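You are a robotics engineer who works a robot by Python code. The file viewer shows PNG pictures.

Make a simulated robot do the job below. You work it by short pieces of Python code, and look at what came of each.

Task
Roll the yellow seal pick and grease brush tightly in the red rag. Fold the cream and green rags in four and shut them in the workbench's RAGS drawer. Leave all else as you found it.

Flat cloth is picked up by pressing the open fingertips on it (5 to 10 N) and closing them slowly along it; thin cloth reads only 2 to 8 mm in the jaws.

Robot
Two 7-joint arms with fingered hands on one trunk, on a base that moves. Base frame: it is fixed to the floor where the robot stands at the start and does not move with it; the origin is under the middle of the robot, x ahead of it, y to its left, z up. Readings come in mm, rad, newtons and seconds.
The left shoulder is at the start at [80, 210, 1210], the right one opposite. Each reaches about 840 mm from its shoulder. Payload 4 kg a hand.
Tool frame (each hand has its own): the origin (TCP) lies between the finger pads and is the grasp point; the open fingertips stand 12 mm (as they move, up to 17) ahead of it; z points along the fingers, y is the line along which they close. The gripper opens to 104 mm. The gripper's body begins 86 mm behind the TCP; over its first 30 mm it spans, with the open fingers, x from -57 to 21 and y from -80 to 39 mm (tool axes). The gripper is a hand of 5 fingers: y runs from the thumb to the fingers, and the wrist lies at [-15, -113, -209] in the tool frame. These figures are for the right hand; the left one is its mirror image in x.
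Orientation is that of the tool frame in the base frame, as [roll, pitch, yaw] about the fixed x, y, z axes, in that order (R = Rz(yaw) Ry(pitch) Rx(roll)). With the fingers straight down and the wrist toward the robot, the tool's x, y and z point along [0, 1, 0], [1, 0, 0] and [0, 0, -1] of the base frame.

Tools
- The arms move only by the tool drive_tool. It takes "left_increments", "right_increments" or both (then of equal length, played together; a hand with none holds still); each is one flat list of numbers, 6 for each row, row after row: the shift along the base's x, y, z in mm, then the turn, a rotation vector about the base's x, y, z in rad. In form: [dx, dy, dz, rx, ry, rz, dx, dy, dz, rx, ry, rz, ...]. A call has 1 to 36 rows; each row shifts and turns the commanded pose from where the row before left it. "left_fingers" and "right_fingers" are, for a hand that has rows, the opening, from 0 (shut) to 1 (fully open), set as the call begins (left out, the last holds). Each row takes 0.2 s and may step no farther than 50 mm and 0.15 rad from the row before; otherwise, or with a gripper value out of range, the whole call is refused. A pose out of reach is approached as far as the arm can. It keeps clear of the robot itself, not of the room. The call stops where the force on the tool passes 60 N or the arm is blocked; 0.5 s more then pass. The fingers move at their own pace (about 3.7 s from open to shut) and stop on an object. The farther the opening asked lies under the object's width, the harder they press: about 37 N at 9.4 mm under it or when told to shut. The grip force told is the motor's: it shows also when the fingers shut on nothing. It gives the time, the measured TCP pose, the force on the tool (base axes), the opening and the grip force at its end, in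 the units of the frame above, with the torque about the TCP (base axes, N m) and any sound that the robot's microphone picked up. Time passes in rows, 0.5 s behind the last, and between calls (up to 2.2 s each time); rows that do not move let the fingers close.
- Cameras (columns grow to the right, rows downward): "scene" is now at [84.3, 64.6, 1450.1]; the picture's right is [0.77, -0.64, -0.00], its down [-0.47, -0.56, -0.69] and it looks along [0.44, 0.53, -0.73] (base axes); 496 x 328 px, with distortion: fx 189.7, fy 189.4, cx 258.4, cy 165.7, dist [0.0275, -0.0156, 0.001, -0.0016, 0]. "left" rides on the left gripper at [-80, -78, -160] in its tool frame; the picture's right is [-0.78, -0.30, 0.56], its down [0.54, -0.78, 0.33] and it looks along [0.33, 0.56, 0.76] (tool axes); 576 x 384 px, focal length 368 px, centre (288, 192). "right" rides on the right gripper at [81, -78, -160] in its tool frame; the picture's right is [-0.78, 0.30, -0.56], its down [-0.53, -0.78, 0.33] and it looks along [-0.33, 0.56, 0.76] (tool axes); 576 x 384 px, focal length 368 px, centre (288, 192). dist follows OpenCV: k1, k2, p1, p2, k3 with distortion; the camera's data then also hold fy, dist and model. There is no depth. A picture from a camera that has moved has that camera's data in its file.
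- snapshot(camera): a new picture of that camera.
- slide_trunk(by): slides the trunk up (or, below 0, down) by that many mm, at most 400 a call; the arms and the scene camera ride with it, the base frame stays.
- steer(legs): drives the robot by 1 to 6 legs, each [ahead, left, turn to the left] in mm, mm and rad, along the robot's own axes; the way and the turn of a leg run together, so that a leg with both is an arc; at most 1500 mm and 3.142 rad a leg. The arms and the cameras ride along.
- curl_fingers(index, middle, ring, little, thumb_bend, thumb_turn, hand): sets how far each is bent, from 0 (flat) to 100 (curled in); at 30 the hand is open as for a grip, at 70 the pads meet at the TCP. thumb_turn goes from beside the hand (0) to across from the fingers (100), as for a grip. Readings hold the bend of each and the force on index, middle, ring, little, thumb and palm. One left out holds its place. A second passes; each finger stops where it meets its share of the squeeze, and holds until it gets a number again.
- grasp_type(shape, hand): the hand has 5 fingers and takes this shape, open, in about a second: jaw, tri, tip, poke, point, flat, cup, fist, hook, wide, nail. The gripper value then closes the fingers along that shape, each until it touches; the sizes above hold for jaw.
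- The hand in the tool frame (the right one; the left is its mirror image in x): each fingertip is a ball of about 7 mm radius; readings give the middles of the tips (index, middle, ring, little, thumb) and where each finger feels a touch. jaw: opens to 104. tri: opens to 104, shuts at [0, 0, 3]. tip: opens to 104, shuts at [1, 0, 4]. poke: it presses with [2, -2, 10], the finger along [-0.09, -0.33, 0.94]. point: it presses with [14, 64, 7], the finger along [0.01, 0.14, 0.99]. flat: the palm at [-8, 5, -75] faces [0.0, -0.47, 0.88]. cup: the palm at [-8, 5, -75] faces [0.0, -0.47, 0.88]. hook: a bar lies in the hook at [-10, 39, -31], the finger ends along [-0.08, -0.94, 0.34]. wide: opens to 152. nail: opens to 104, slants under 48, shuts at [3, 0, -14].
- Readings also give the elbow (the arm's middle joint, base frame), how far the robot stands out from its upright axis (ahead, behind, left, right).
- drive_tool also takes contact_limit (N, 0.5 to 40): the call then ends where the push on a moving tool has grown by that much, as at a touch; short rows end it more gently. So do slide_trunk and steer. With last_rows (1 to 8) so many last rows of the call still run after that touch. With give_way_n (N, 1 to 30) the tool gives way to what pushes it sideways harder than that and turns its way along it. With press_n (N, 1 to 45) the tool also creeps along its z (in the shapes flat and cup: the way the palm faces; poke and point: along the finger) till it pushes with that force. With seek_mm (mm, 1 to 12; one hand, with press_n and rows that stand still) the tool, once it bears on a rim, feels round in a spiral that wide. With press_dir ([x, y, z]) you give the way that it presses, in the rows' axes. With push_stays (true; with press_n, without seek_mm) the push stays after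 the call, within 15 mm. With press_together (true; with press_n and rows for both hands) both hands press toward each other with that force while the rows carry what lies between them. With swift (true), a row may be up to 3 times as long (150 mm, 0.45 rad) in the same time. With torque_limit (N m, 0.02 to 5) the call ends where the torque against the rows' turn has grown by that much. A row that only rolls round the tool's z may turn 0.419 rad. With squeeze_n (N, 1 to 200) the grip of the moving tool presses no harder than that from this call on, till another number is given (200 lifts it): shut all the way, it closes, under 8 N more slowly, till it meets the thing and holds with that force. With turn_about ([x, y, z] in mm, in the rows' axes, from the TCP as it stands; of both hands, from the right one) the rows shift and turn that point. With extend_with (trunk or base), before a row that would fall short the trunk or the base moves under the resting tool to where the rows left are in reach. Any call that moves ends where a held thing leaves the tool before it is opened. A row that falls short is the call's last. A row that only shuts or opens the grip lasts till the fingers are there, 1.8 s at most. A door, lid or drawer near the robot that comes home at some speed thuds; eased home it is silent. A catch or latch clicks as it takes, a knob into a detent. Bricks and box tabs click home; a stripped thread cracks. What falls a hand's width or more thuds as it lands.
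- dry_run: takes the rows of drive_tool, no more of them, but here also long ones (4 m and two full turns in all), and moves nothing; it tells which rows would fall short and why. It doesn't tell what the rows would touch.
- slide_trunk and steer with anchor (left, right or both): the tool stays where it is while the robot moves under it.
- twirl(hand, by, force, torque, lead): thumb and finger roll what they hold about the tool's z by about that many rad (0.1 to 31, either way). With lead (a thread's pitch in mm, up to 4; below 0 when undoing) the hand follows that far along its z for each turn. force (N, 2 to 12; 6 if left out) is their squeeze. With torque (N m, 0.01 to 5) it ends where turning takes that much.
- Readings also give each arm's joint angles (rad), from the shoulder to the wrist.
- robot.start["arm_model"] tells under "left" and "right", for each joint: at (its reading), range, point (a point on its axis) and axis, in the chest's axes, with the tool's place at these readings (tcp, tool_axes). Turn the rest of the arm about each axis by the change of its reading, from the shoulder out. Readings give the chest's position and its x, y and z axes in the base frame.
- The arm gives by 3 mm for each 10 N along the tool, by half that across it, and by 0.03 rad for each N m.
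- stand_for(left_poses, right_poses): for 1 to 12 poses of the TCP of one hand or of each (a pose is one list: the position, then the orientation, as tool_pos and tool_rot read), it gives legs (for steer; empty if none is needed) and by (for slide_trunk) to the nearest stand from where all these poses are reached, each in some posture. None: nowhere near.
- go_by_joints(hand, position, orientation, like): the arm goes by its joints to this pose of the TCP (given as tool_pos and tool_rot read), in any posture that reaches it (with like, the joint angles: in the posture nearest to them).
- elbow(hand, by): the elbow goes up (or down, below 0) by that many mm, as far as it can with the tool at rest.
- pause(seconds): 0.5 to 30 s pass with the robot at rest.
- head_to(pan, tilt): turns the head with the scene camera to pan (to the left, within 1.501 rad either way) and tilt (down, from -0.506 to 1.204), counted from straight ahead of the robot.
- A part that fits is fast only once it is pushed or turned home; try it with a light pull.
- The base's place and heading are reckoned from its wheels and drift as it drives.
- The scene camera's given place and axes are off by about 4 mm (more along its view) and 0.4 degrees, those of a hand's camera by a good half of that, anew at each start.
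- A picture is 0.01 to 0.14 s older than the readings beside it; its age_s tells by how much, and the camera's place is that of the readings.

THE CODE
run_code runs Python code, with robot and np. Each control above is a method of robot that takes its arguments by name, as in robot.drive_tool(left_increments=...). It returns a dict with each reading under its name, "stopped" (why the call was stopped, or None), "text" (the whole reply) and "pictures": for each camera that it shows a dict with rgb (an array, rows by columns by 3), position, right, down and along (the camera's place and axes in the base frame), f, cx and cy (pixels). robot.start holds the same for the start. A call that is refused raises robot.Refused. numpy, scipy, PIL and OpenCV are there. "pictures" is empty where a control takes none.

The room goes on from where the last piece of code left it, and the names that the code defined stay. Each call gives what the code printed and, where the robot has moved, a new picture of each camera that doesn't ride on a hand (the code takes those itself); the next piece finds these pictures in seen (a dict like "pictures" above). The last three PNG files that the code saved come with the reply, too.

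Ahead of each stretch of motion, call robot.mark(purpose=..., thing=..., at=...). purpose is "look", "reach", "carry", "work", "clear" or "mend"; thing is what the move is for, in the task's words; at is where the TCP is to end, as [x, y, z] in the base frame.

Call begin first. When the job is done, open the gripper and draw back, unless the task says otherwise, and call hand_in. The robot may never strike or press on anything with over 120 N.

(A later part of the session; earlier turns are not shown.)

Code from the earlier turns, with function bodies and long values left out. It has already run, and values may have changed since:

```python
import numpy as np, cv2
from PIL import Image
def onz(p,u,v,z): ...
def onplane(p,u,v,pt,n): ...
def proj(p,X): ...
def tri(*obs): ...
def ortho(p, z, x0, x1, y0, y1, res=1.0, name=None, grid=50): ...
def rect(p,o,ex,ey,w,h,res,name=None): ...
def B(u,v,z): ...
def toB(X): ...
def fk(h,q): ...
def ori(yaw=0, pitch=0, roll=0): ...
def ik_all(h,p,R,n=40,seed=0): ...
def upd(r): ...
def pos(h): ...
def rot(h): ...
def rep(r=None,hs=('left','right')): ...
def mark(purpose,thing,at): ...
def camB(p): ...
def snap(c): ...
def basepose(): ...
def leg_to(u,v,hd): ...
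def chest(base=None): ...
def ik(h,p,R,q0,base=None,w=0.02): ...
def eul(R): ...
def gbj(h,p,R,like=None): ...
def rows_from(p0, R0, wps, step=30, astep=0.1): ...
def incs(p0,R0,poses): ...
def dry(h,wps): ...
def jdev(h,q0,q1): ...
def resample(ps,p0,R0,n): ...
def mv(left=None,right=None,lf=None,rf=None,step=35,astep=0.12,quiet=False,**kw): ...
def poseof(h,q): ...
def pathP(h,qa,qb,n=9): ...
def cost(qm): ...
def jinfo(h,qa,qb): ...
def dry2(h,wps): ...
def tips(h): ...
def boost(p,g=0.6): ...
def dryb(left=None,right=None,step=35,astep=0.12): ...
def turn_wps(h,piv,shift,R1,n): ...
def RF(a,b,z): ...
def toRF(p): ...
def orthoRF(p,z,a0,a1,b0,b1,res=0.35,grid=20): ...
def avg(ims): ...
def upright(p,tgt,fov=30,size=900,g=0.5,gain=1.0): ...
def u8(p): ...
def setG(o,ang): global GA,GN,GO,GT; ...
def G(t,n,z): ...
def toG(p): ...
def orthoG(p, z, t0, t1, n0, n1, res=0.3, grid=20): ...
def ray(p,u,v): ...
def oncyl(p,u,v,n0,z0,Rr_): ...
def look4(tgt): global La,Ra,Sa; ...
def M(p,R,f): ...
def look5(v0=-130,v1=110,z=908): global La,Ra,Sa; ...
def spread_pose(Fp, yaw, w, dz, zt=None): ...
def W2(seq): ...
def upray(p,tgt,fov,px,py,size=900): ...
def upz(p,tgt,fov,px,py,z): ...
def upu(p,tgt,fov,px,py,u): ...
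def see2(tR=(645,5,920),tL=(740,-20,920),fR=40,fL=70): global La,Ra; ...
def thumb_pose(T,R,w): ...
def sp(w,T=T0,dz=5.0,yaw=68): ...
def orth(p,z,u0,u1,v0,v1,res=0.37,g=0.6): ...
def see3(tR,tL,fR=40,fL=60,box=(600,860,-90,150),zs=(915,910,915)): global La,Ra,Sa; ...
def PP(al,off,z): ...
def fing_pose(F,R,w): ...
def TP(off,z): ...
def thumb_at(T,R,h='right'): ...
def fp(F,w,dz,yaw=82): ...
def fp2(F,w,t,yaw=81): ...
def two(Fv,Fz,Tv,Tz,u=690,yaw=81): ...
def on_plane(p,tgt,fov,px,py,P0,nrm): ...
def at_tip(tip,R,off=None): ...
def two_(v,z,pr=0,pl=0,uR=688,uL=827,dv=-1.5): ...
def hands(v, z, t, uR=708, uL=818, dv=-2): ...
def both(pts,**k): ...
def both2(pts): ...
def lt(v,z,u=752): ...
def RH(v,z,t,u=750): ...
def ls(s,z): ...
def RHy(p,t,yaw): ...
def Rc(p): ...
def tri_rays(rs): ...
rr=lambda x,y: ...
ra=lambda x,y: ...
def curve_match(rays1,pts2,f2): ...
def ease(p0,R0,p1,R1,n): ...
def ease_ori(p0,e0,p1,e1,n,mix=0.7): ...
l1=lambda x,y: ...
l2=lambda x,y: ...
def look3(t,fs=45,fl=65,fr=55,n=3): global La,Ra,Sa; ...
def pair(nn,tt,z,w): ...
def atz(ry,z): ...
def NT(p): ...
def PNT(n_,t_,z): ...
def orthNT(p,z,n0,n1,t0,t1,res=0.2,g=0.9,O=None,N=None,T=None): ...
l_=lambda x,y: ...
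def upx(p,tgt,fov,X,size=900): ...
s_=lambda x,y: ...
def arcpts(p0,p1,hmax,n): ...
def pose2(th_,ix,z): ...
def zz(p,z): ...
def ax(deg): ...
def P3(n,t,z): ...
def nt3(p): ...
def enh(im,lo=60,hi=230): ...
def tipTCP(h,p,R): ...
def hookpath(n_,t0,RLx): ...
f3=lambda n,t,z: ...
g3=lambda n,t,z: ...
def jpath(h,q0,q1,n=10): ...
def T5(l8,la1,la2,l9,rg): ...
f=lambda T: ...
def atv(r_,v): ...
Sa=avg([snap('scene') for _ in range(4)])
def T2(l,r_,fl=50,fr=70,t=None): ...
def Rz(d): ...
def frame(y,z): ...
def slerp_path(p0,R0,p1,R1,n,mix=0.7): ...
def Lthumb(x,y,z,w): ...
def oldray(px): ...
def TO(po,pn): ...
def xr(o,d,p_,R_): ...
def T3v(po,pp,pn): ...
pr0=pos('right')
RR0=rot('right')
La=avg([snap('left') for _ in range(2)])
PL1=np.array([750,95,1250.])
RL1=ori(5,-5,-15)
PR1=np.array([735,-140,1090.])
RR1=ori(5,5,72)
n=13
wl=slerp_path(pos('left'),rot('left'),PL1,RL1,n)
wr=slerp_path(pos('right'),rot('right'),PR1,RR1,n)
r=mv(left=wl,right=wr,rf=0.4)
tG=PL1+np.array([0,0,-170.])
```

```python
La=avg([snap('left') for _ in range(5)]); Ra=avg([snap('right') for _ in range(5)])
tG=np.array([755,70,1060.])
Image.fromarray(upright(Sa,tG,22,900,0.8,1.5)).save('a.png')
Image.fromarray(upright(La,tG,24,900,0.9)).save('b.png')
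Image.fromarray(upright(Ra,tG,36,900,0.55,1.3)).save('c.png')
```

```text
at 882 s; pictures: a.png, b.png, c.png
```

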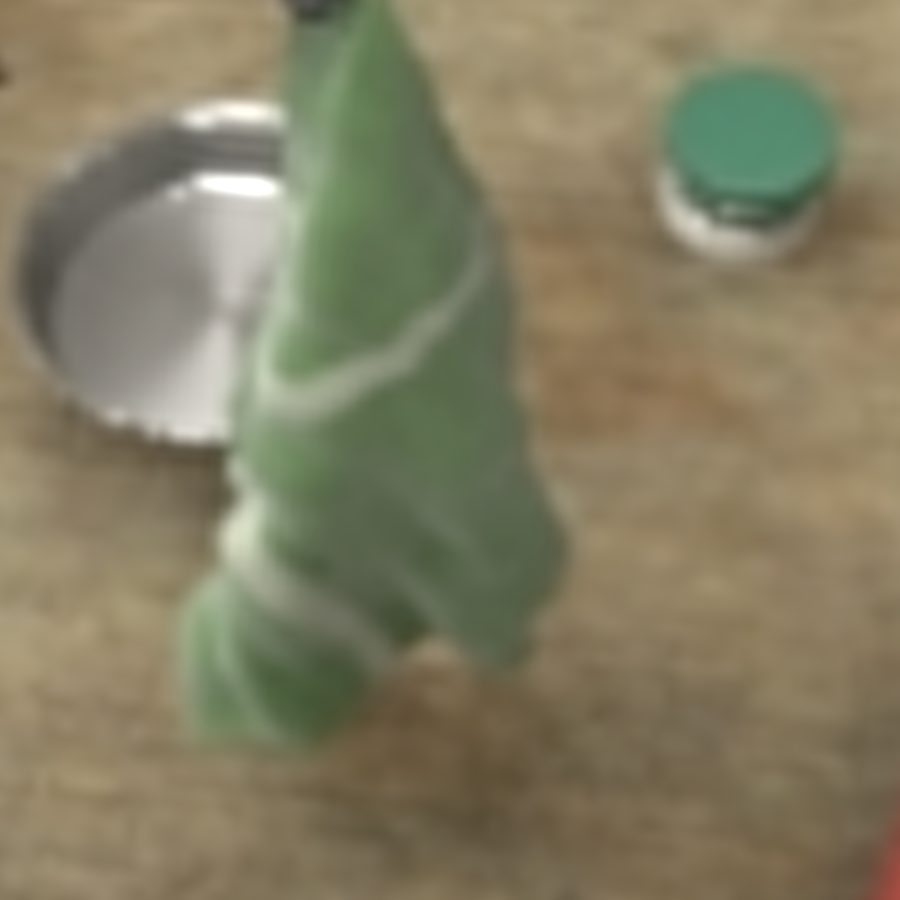

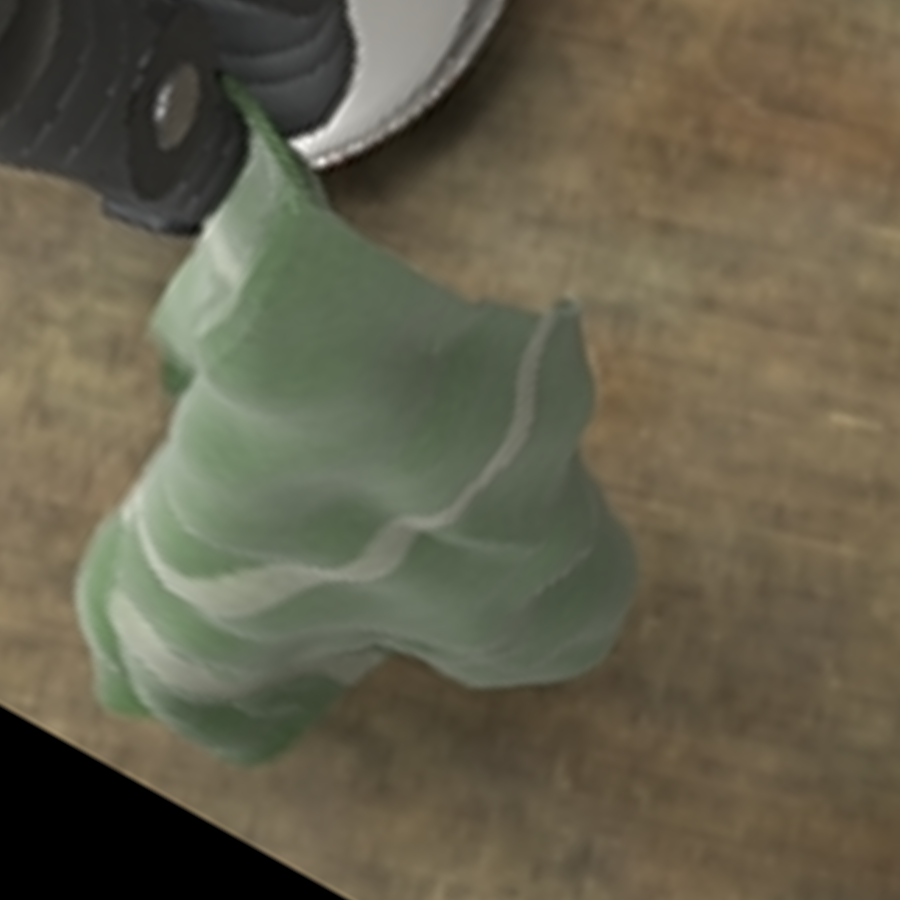

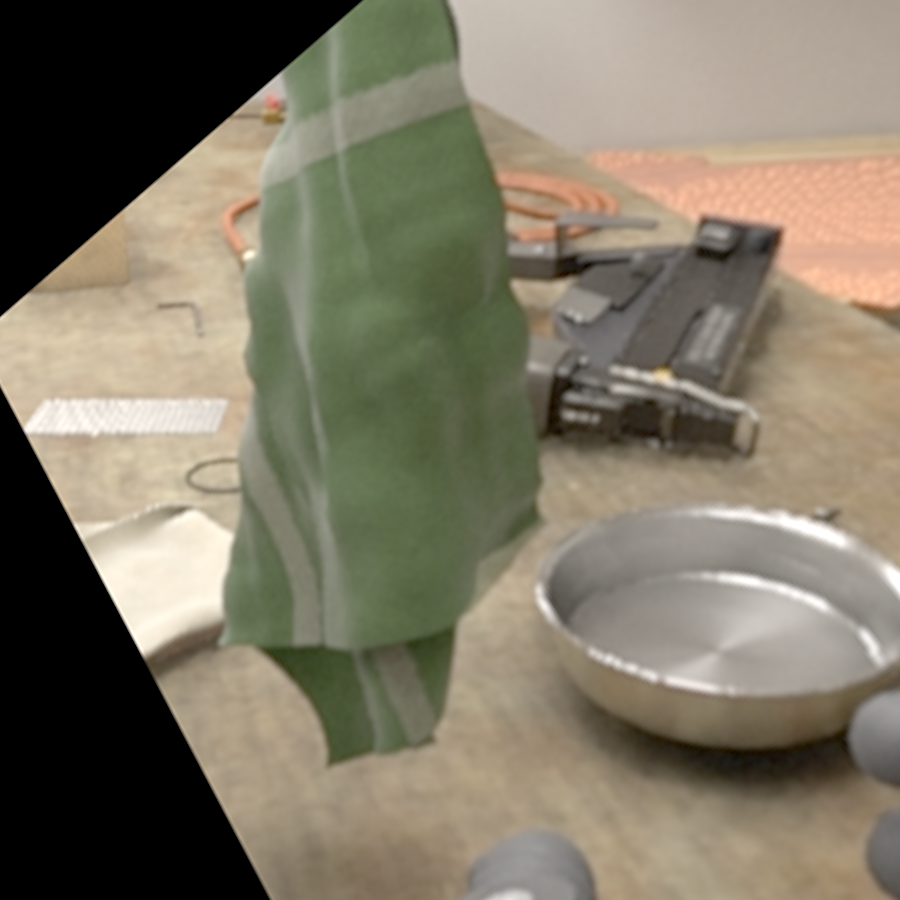

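```python
def epi(ry,vs,views,mk=None):
    out=[]
    for v in vs:
        X=atv(ry,v); out.append((X.round(),[tuple(int(round(float(c))) for c in upx(p,t,f,X,900)) for p,t,f in views],round(float(np.linalg.norm(X-pos('left'))))))
    for o in out: print(o)
V=[(Sa,tG,22),(La,tG,24)]
print('B'); epi(upray(Ra,tG,36,542,520,900),range(30,131,15),V)
print('stripe end'); epi(upray(Ra,tG,36,463,85,900),range(30,101,15),V)
print('low edge'); epi(upray(Ra,tG,36,460,620,900),range(20,101,15),V)
print('C?'); epi(upray(Ra,tG,36,330,765,900),range(80,171,20),V)
print('fold'); epi(upray(Ra,tG,36,222,643,900),range(70,151,20),V)
```

```text
B
(array([ 768.,   30., 1055.]), [(597, 432), (681, 434)], 206)
(array([ 774.,   45., 1047.]), [(544, 427), (603, 395)], 210)
(array([ 779.,   60., 1039.]), [(493, 422), (530, 358)], 215)
(array([ 785.,   75., 1031.]), [(443, 417), (459, 322)], 222)
(array([ 791.,   90., 1024.]), [(395, 412), (392, 288)], 230)
(array([ 796.,  105., 1016.]), [(348, 407), (328, 256)], 239)
(array([ 802.,  120., 1008.]), [(302, 403), (266, 225)], 249)
stripe end
(array([ 746.,   30., 1166.]), [(616, 245), (739, 436)], 106)
(array([ 751.,   45., 1163.]), [(553, 232), (630, 380)], 100)
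(array([ 755.,   60., 1161.]), [(491, 218), (524, 326)], 96)
(array([ 760.,   75., 1158.]), [(431, 205), (421, 273)], 94)
(array([ 765.,   90., 1156.]), [(372, 192), (321, 221)], 95)
low edge
(array([ 743.,   20., 1036.]), [(623, 548), (694, 593)], 227)
(array([ 748.,   35., 1026.]), [(569, 547), (618, 558)], 231)
(array([ 752.,   50., 1017.]), [(517, 545), (545, 525)], 237)
(array([ 757.,   65., 1008.]), [(467, 544), (475, 493)], 244)
(array([761.,  80., 999.]), [(418, 543), (409, 463)], 252)
(array([766.,  95., 989.]), [(371, 541), (347, 434)], 261)
C?
(array([719.,  80., 954.]), [(405, 735), (371, 675)], 298)
(array([723., 100., 939.]), [(343, 740), (293, 645)], 312)
(array([727., 120., 924.]), [(284, 745), (221, 617)], 328)
(array([731., 140., 909.]), [(228, 750), (152, 590)], 344)
(array([734., 160., 894.]), [(173, 754), (88, 565)], 362)
fold
(array([ 688.,   70., 1009.]), [(425, 750), (373, 820)], 250)
(array([690.,  90., 997.]), [(356, 757), (282, 788)], 260)
(array([692., 110., 985.]), [(289, 763), (196, 759)], 272)
(array([694., 130., 973.]), [(225, 768), (115, 731)], 285)
(array([696., 150., 961.]), [(163, 774), (38, 704)], 300)
at 882 s; pictures: none, as the robot has not moved
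```

```python
pl0=pos('left'); RL0=rot('left')
for P,e in (([750,95,1245],(-95,5,0)),([750,95,1245],(-95,25,0)),([750,95,1245],(-110,25,0)),([780,95,1245],(-105,20,-10)),([780,95,1245],(-105,20,10))):
    print(P,e,end=' '); dryb(left=slerp_path(pl0,RL0,P,ori(*e),20))
```

```text
[750, 95, 1245] (-95, 5, 0) 20 ['every row is in reach']
[750, 95, 1245] (-95, 25, 0) 20 ['every row is in reach']
[750, 95, 1245] (-110, 25, 0) 20 ['every row is in reach']
[780, 95, 1245] (-105, 20, -10) 20 ['every row is in reach']
[780, 95, 1245] (-105, 20, 10) 20 ['every row is in reach']
at 882 s; pictures: scene
```

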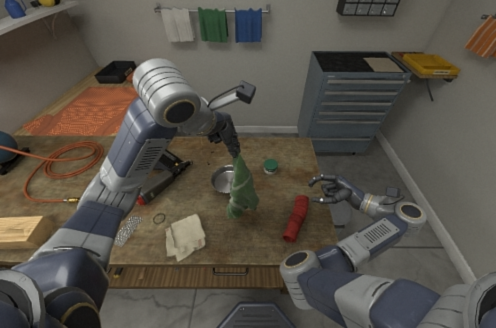

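```python
import inspect
print(pos('left'),pos('right'))
print(tips('left')); print(tips('right'))
look3(np.array([760,60,1080.]),40,50,50,3)
```

```text
[ 750.336   94.124 1250.   ] [ 735.18  -140.539 1090.6  ]
[[ 752.609   84.979 1247.823]
 [ 751.162  101.267 1243.17 ]
 [ 747.848  135.449 1307.193]
 [ 746.47   148.81  1307.407]
 [ 743.671   95.176 1246.71 ]]
[[ 763.659 -133.953 1098.184]
 [ 763.304 -139.275 1081.498]
 [ 728.752 -201.061 1083.799]
 [ 728.456 -210.869 1074.11 ]
 [ 707.088 -137.428 1089.068]]
at 882 s; pictures: a.png, b.png, c.png
```

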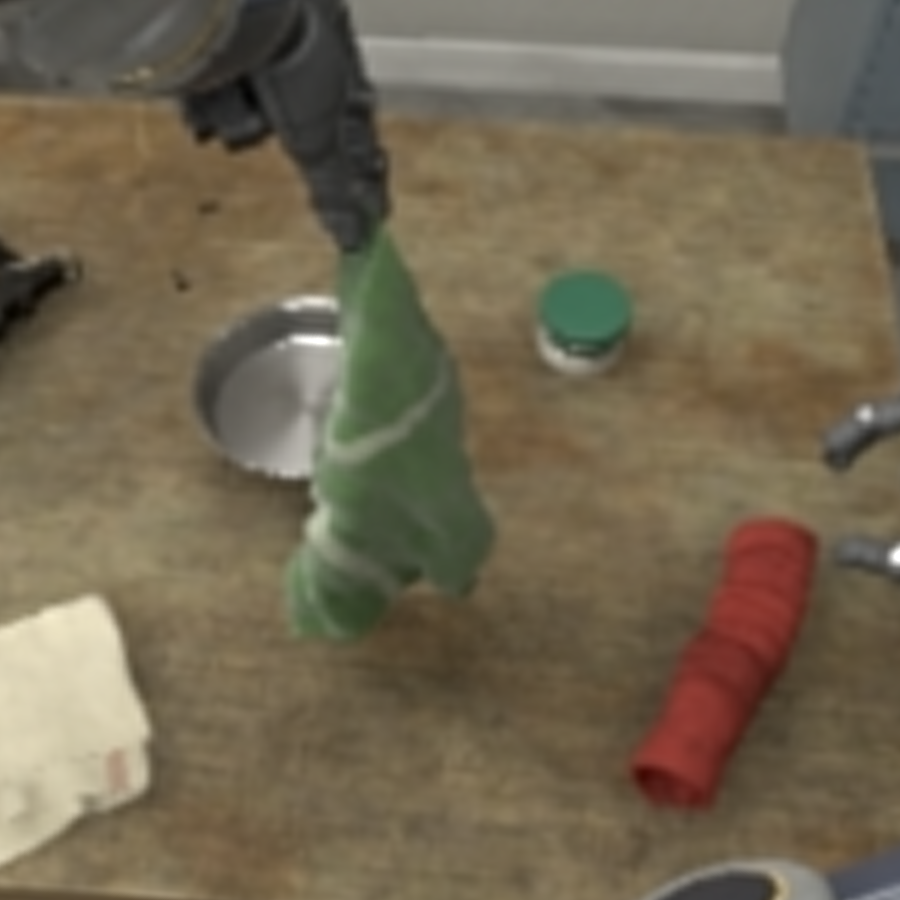

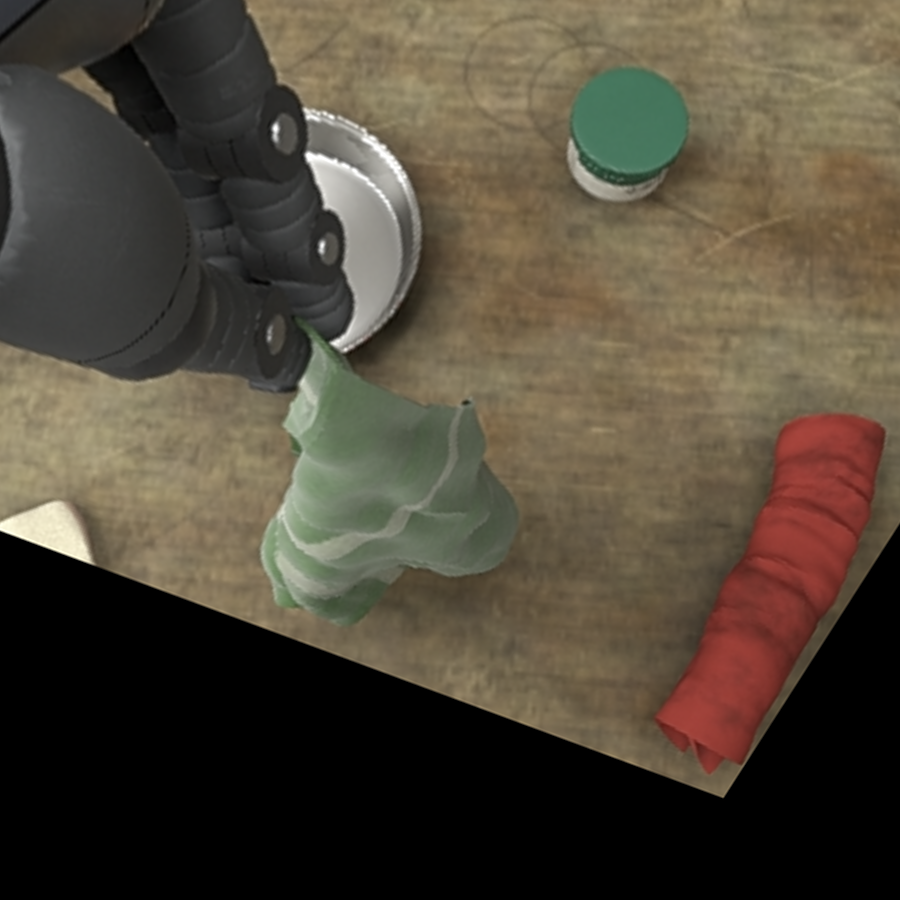

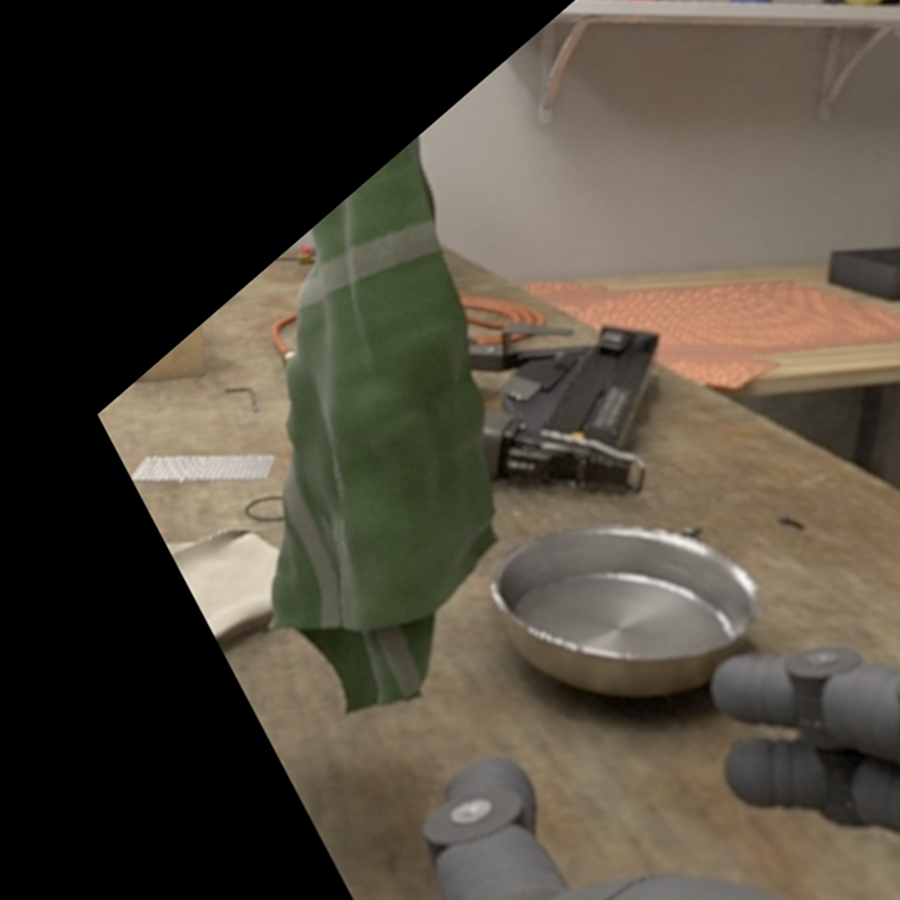

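```python
for e in [(-100,-5,-15),(-100,0,-8),(-100,5,-5),(-105,5,0),(-110,8,0)]:
    wp=slerp_path(pos('left'),rot('left'),np.array([755,95,1245.]),ori(*e),20)
    print(e); dryb(left=wp)
```

```text
(-100, -5, -15)
20 ['every row is in reach']
(-100, 0, -8)
20 ['every row is in reach']
(-100, 5, -5)
20 ['every row is in reach']
(-105, 5, 0)
20 ['every row is in reach']
(-110, 8, 0)
20 ['every row is in reach']
at 882 s; pictures: scene
```

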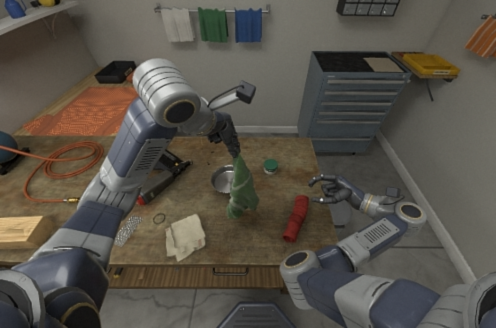

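```python
wp=slerp_path(pos('left'),rot('left'),np.array([755,95,1245.]),ori(-103,0,-8),22)
dryb(left=wp)
mark('carry','green rag',np.array([755,95,1245.]))
r=mv(left=wp)
print(r['stopped'], tips('left'))
look3(np.array([735,80,1070.]),40,55,50,3)
```

```text
22 ['every row is in reach']
left p [ 754.5   95.5 1245.6] z [-0.14  0.03 -0.99] y [-0.22 -0.97 -0.  ] F [-1.1  1.2 -1.3] w 0.0 gf 14.5 ff [0.0, 0.0, 0.0, 0.1, 0.0, 0.1] elb [ 638.  377. 1295.] q [ 0.41  1.42 -0.95  1.27  1.84 -1.81 -0.78]
  > left joints allow a turn about the tool's z of: [0.873, -2.618]
None [[ 745.365   95.685 1242.412]
 [ 761.961   90.457 1239.36 ]
 [ 788.52    92.477 1307.388]
 [ 801.609   90.095 1309.253]
 [ 757.518  100.291 1241.808]]
at 887 s; pictures: scene, a.png, b.png, c.png
```

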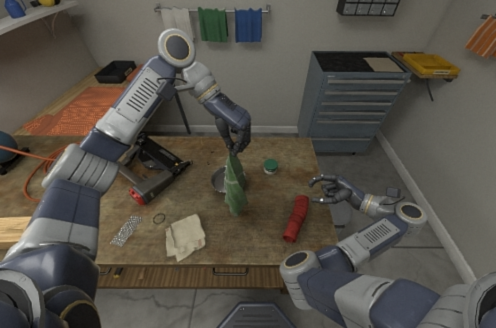

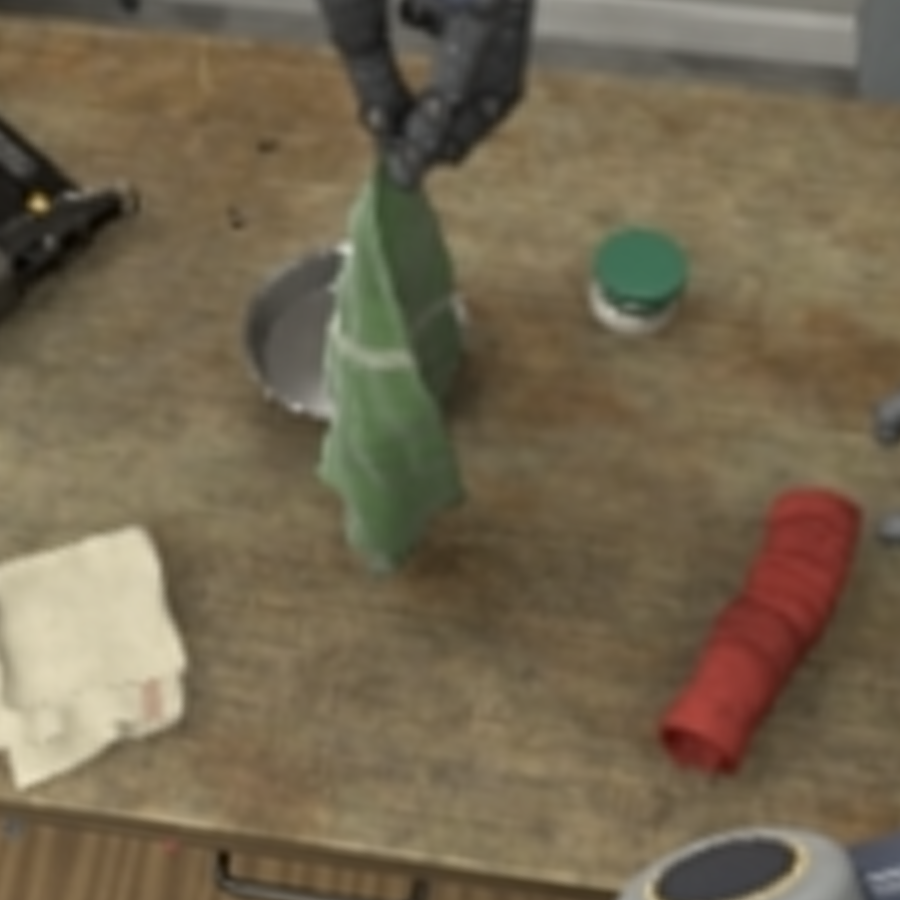

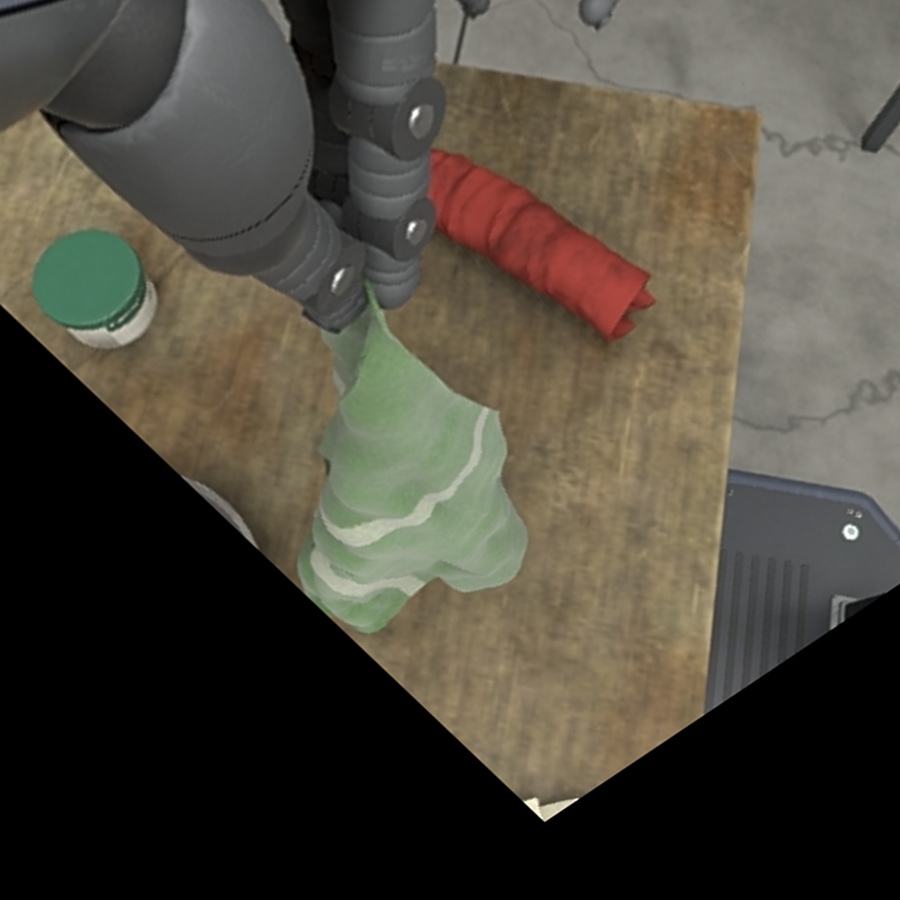

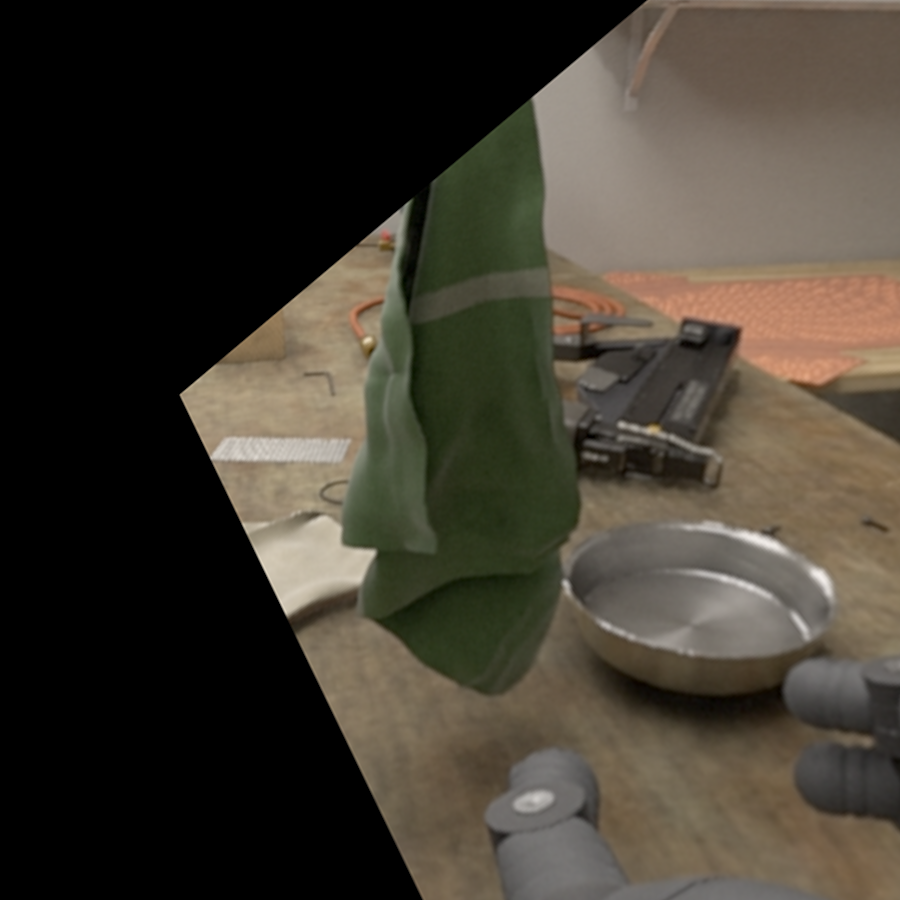

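```python
tg=np.array([735,80,1070.])
Bc,res=tri_rays([upray(Sa,tg,40,467,498),upray(Ra,tg,50,437,553)])
print(Bc,res)
# stripe end on edge
print(tri_rays([upray(Sa,tg,40,413,358),upray(Ra,tg,50,408,383)]))
print(tri_rays([upray(Sa,tg,40,385,570),upray(Ra,tg,50,343,543)]))
print(tri_rays([upray(Sa,tg,40,413,358),upray(La,tg,55,490,408)]))
from PIL import Image
t2=Bc
Image.fromarray(upright(Ra,t2,22)).save('c.png') if isinstance(upright(Ra,t2,22),np.ndarray) else upright(Ra,t2,22).save('c.png')
```

```text
[ 729.1   70.  1030.5] [1.9, 1.9]
(array([ 738. ,   99.2, 1105.1]), [20.1, 20.1])
(array([ 692.2,  107.8, 1017.9]), [1.7, 1.7])
(array([ 719.7,   93.4, 1164.2]), [0.4, 0.4])
at 887 s; pictures: c.png
```

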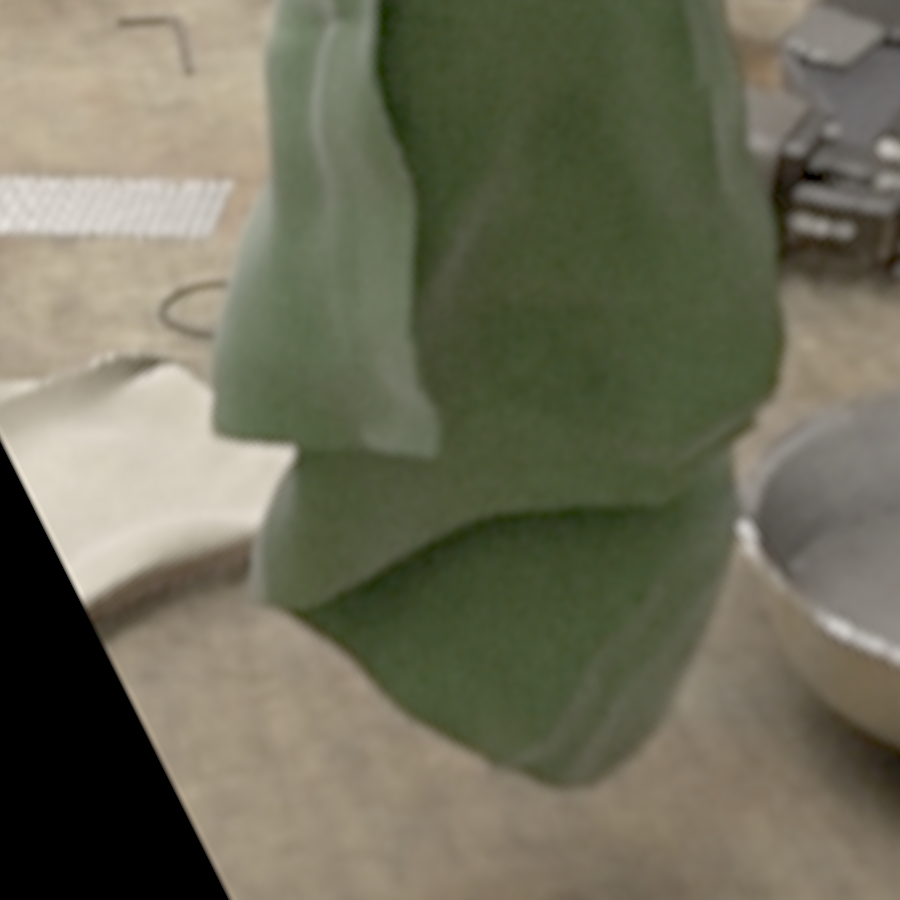

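```python
print(tri_rays([upray(Sa,tg,40,460,300),upray(Ra,tg,50,548,280)]))
print(tri_rays([upray(Sa,tg,40,414,330),upray(Ra,tg,50,430,303)]))
print(tri_rays([upray(Sa,tg,40,320,470),upray(Ra,tg,50,360,613)]))
print(tri_rays([upray(Sa,tg,40,440,410),upray(Ra,tg,50,578,520)]))
for px in [(437,553),(470,575),(530,570),(578,520),(360,613)]:
    ry=upray(Ra,tg,50,*px)
    print(px,[np.round(atv(ry,v)) for v in (60,90,120,150)])
print(toB(Ra['position']) if 'position' in Ra else Ra.keys())
im=upright(Sa,np.array([735,90,1060.]),20)
(Image.fromarray(im) if isinstance(im,np.ndarray) else im).save('a.png')
```

```text
(array([ 774.8,   80.7, 1136.9]), [1.0, 1.0])
(array([ 741.9,   99.1, 1133.2]), [13.0, 13.0])
(array([730.9, 149.3, 979.2]), [32.9, 32.9])
(array([ 793.3,   92.8, 1023.9]), [3.5, 3.5])
(437, 553) [array([ 725.,   60., 1035.]), array([ 732.,   90., 1019.]), array([ 738.,  120., 1002.]), array([745., 150., 986.])]
(470, 575) [array([ 739.,   60., 1023.]), array([ 747.,   90., 1006.]), array([754., 120., 989.]), array([762., 150., 971.])]
(530, 570) [array([ 764.,   60., 1022.]), array([ 774.,   90., 1005.]), array([784., 120., 988.]), array([794., 150., 970.])]
(578, 520) [array([ 783.,   60., 1043.]), array([ 795.,   90., 1027.]), array([ 807.,  120., 1012.]), array([819., 150., 996.])]
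(360, 613) [array([ 694.,   60., 1012.]), array([698.,  90., 994.]), array([701., 120., 975.]), array([705., 150., 957.])]
[ 501.763 -498.652 1213.8  ]
at 887 s; pictures: a.png
```

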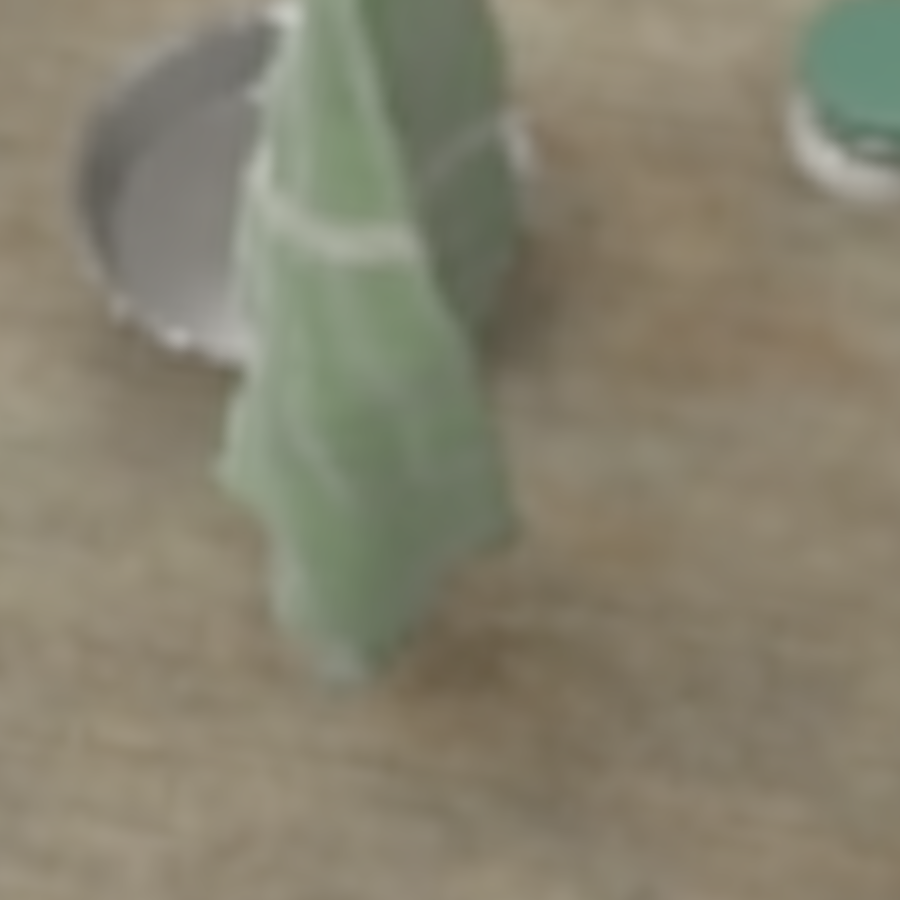

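```python
P=np.array([718.5,77.7,1040.6])
for e in [(20,0,75),(30,0,75),(38,0,75),(45,0,75)]:
    Rg=ori(*e); S=P-55*Rg[:,2]
    wp=slerp_path(pos('right'),rot('right'),S,Rg,10)+[(P,Rg,4)]
    print(e,S.round(),Rg[:,2].round(2),Rg[:,0].round(2),'wrist',(P+Rg@np.array([-15,-113,-209])).round(),'cam',(P+Rg@np.array([81,-78,-160])).round()); dryb(right=wp)
```

```text
(20, 0, 75) [ 737.   28. 1055.] [-0.33  0.91 -0.26] [-0.09  0.24  0.97] wrist [ 683. -154. 1080.] cam [ 691.  -75. 1160.]
14 ['every row is in reach']
(30, 0, 75) [ 745.   32. 1055.] [-0.48  0.84 -0.26] [-0.13  0.22  0.97] wrist [ 724. -157. 1080.] cam [ 718.  -77. 1160.]
14 ['every row is in reach']
(38, 0, 75) [ 751.   36. 1055.] [-0.59  0.76 -0.26] [-0.16  0.2   0.97] wrist [ 756. -154. 1080.] cam [ 739.  -76. 1160.]
14 ['every row is in reach']
(45, 0, 75) [ 756.   40. 1055.] [-0.68  0.68 -0.26] [-0.18  0.18  0.97] wrist [ 784. -148. 1080.] cam [ 758.  -72. 1160.]
14 ['every row is in reach']
at 887 s; pictures: scene
```

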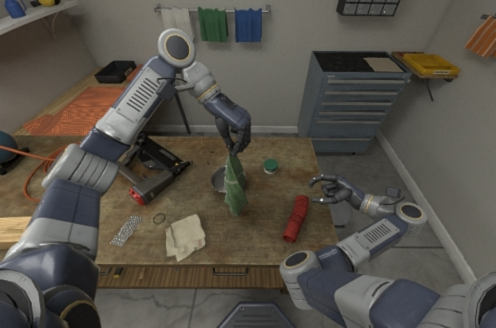

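```python
R0pic=Ra
Rg=ori(38,0,75); S=P-52*Rg[:,2]
wp=slerp_path(pos('right'),rot('right'),S,Rg,10)
mark('reach','green rag',P)
r=mv(right=wp,rf=0.33)
print(tips('right'))
tG=np.array([725,72,1045.])
look3(tG,25,30,40,3)
```

```text
right p [ 750.6   38.6 1054. ] z [-0.59  0.76 -0.26] y [ 0.79  0.61 -0.  ] F [ 1.6 -2.3  0.7] w 34.2 gf 0.1 ff [0.1, 0.0, 0.0, 0.1, 0.0, 0.0] elb [ 503.  -87. 1095.] q [-0.5   0.58  0.95  1.14  0.87 -1.88 -0.3 ]
  > right joints allow a turn about the tool's z of: [2.269, -0.873]
[[ 765.969   57.78  1061.88 ]
 [ 769.578   54.756 1043.547]
 [ 781.926  -13.174 1044.533]
 [ 787.086  -20.803 1034.572]
 [ 728.882   25.644 1053.176]]
at 889 s; pictures: scene, a.png, b.png, c.png
```

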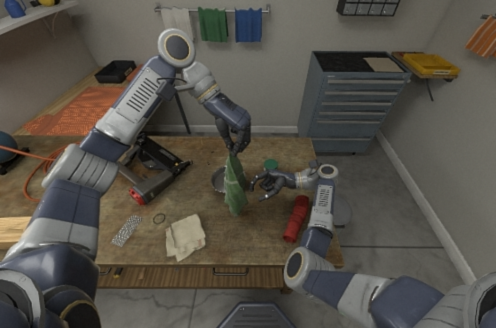

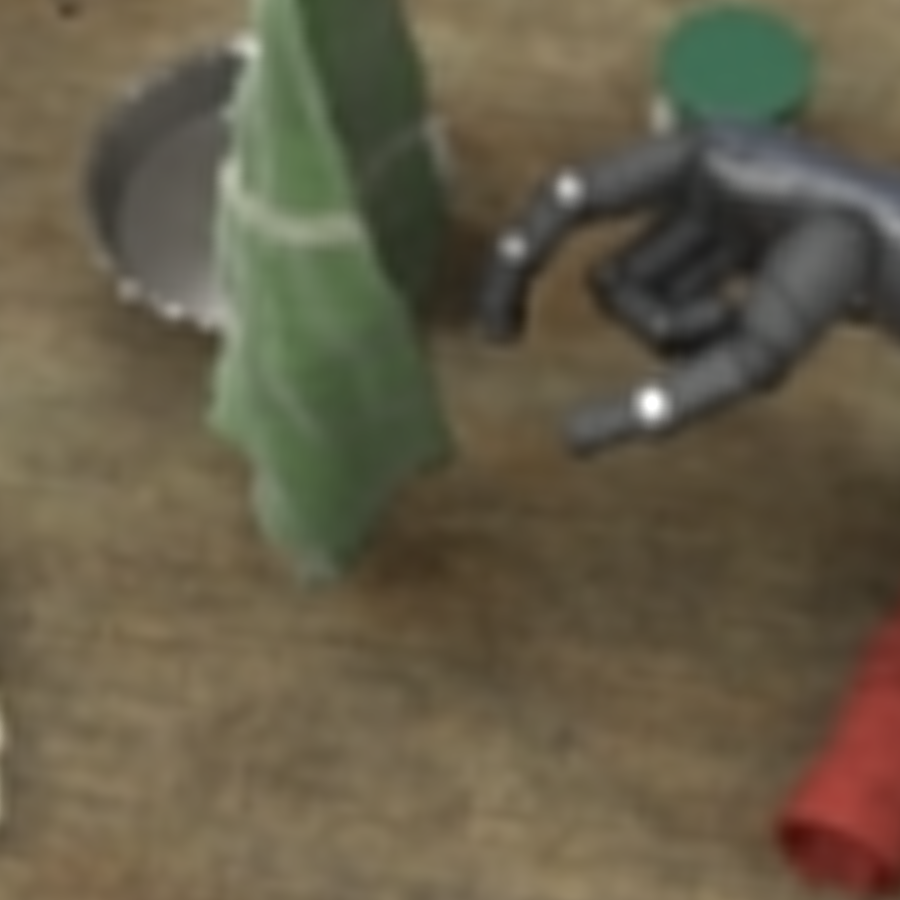

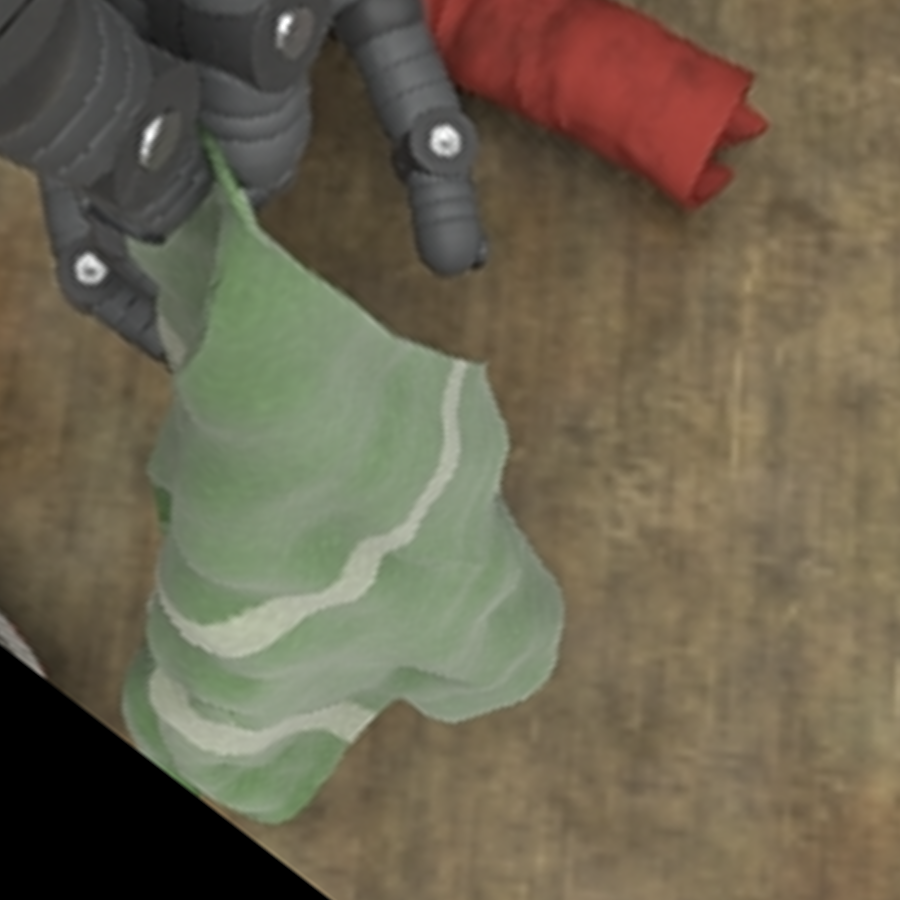

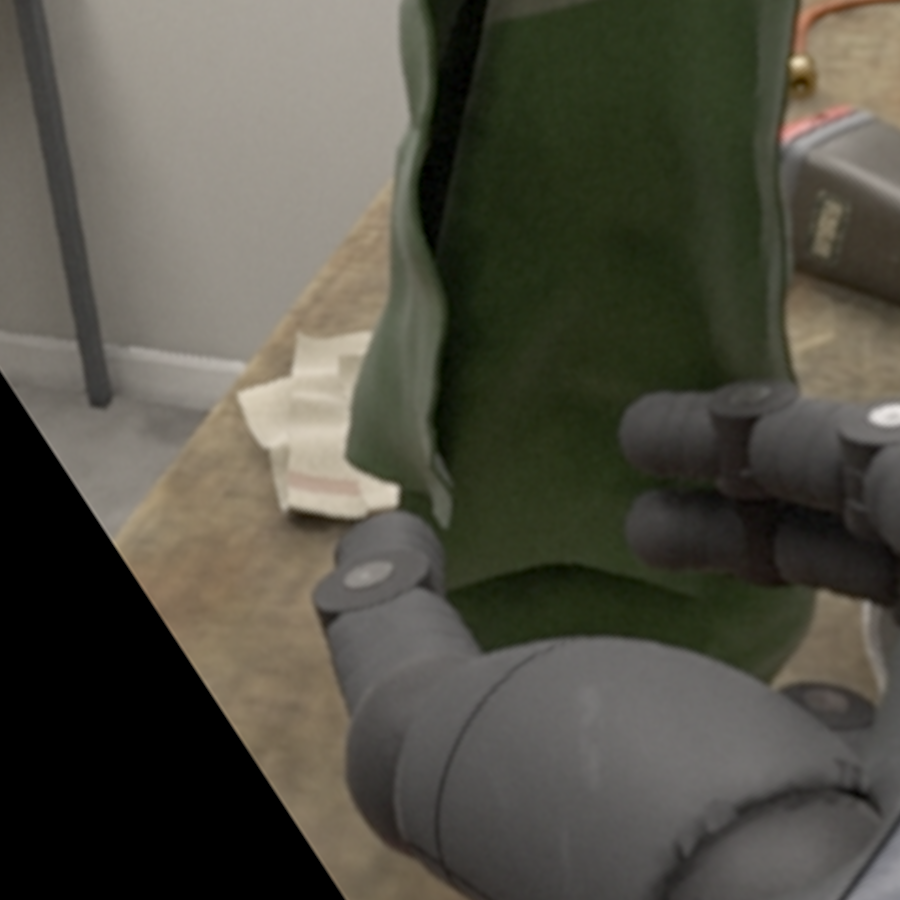

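```python
r1=upray(R0pic,tg,50,437,553); r2=upray(Ra,tG,40,446,529); r3=upray(Sa,tG,25,457,455)
print(tri_rays([r1,r2])); print(tri_rays([r2,r3])); print(tri_rays([r1,r2,r3]))
# thumb in scene to check offset
print(upx(Sa,tG,25,tips('right')[4]) if True else 0, upx(Sa,tG,25,tips('right')[0]))
# edge point above the corner (bulge) 
print(tri_rays([upray(R0pic,tg,50,427,455),upray(Ra,tG,40,445,310)]))
print(tri_rays([upray(R0pic,tg,50,424,510),upray(Ra,tG,40,432,425)]))
print(tri_rays([upray(R0pic,tg,50,343,543),upray(Ra,tG,40,346,458)]))
```

```text
(array([ 726.3,   64. , 1032.6]), [0.1, 0.1])
(array([ 727.9,   68.5, 1031.7]), [3.2, 3.2])
(array([ 727.7,   68.6, 1031. ]), [0.9, 2.8, 3.6])
(np.float64(600.7151691565974), np.float64(440.0734641634909)) (np.float64(509.4112725717353), np.float64(314.9122506243674))
(array([ 724.1,   73. , 1072.4]), [1.0, 1.0])
(array([ 722.1,   70.8, 1049.8]), [0.9, 0.9])
(array([ 693.6,  101.7, 1020.4]), [1.6, 1.6])
at 889 s; pictures: none, as the robot has not moved
```

```python
P=np.array([716.5,76.5,1042.5])
mark('reach','green rag',P)
r=mv(right=[(P,Rg,4)])
look3(tG,25,30,40,2)
```

```text
right p [ 715.6   76.5 1042.4] z [-0.6   0.76 -0.26] y [ 0.79  0.62 -0.  ] F [ 1.7 -2.5  1.1] w 34.2 gf 0.0 ff [0.0, 0.1, 0.0, 0.0, 0.0, 0.0] elb [ 460.  -82. 1079.] q [-0.7   0.47  0.99  1.25  0.96 -1.78 -0.26]
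  > right joints allow a turn about the tool's z of: [1.222, -1.047]
at 891 s; pictures: scene, a.png, b.png, c.png
```

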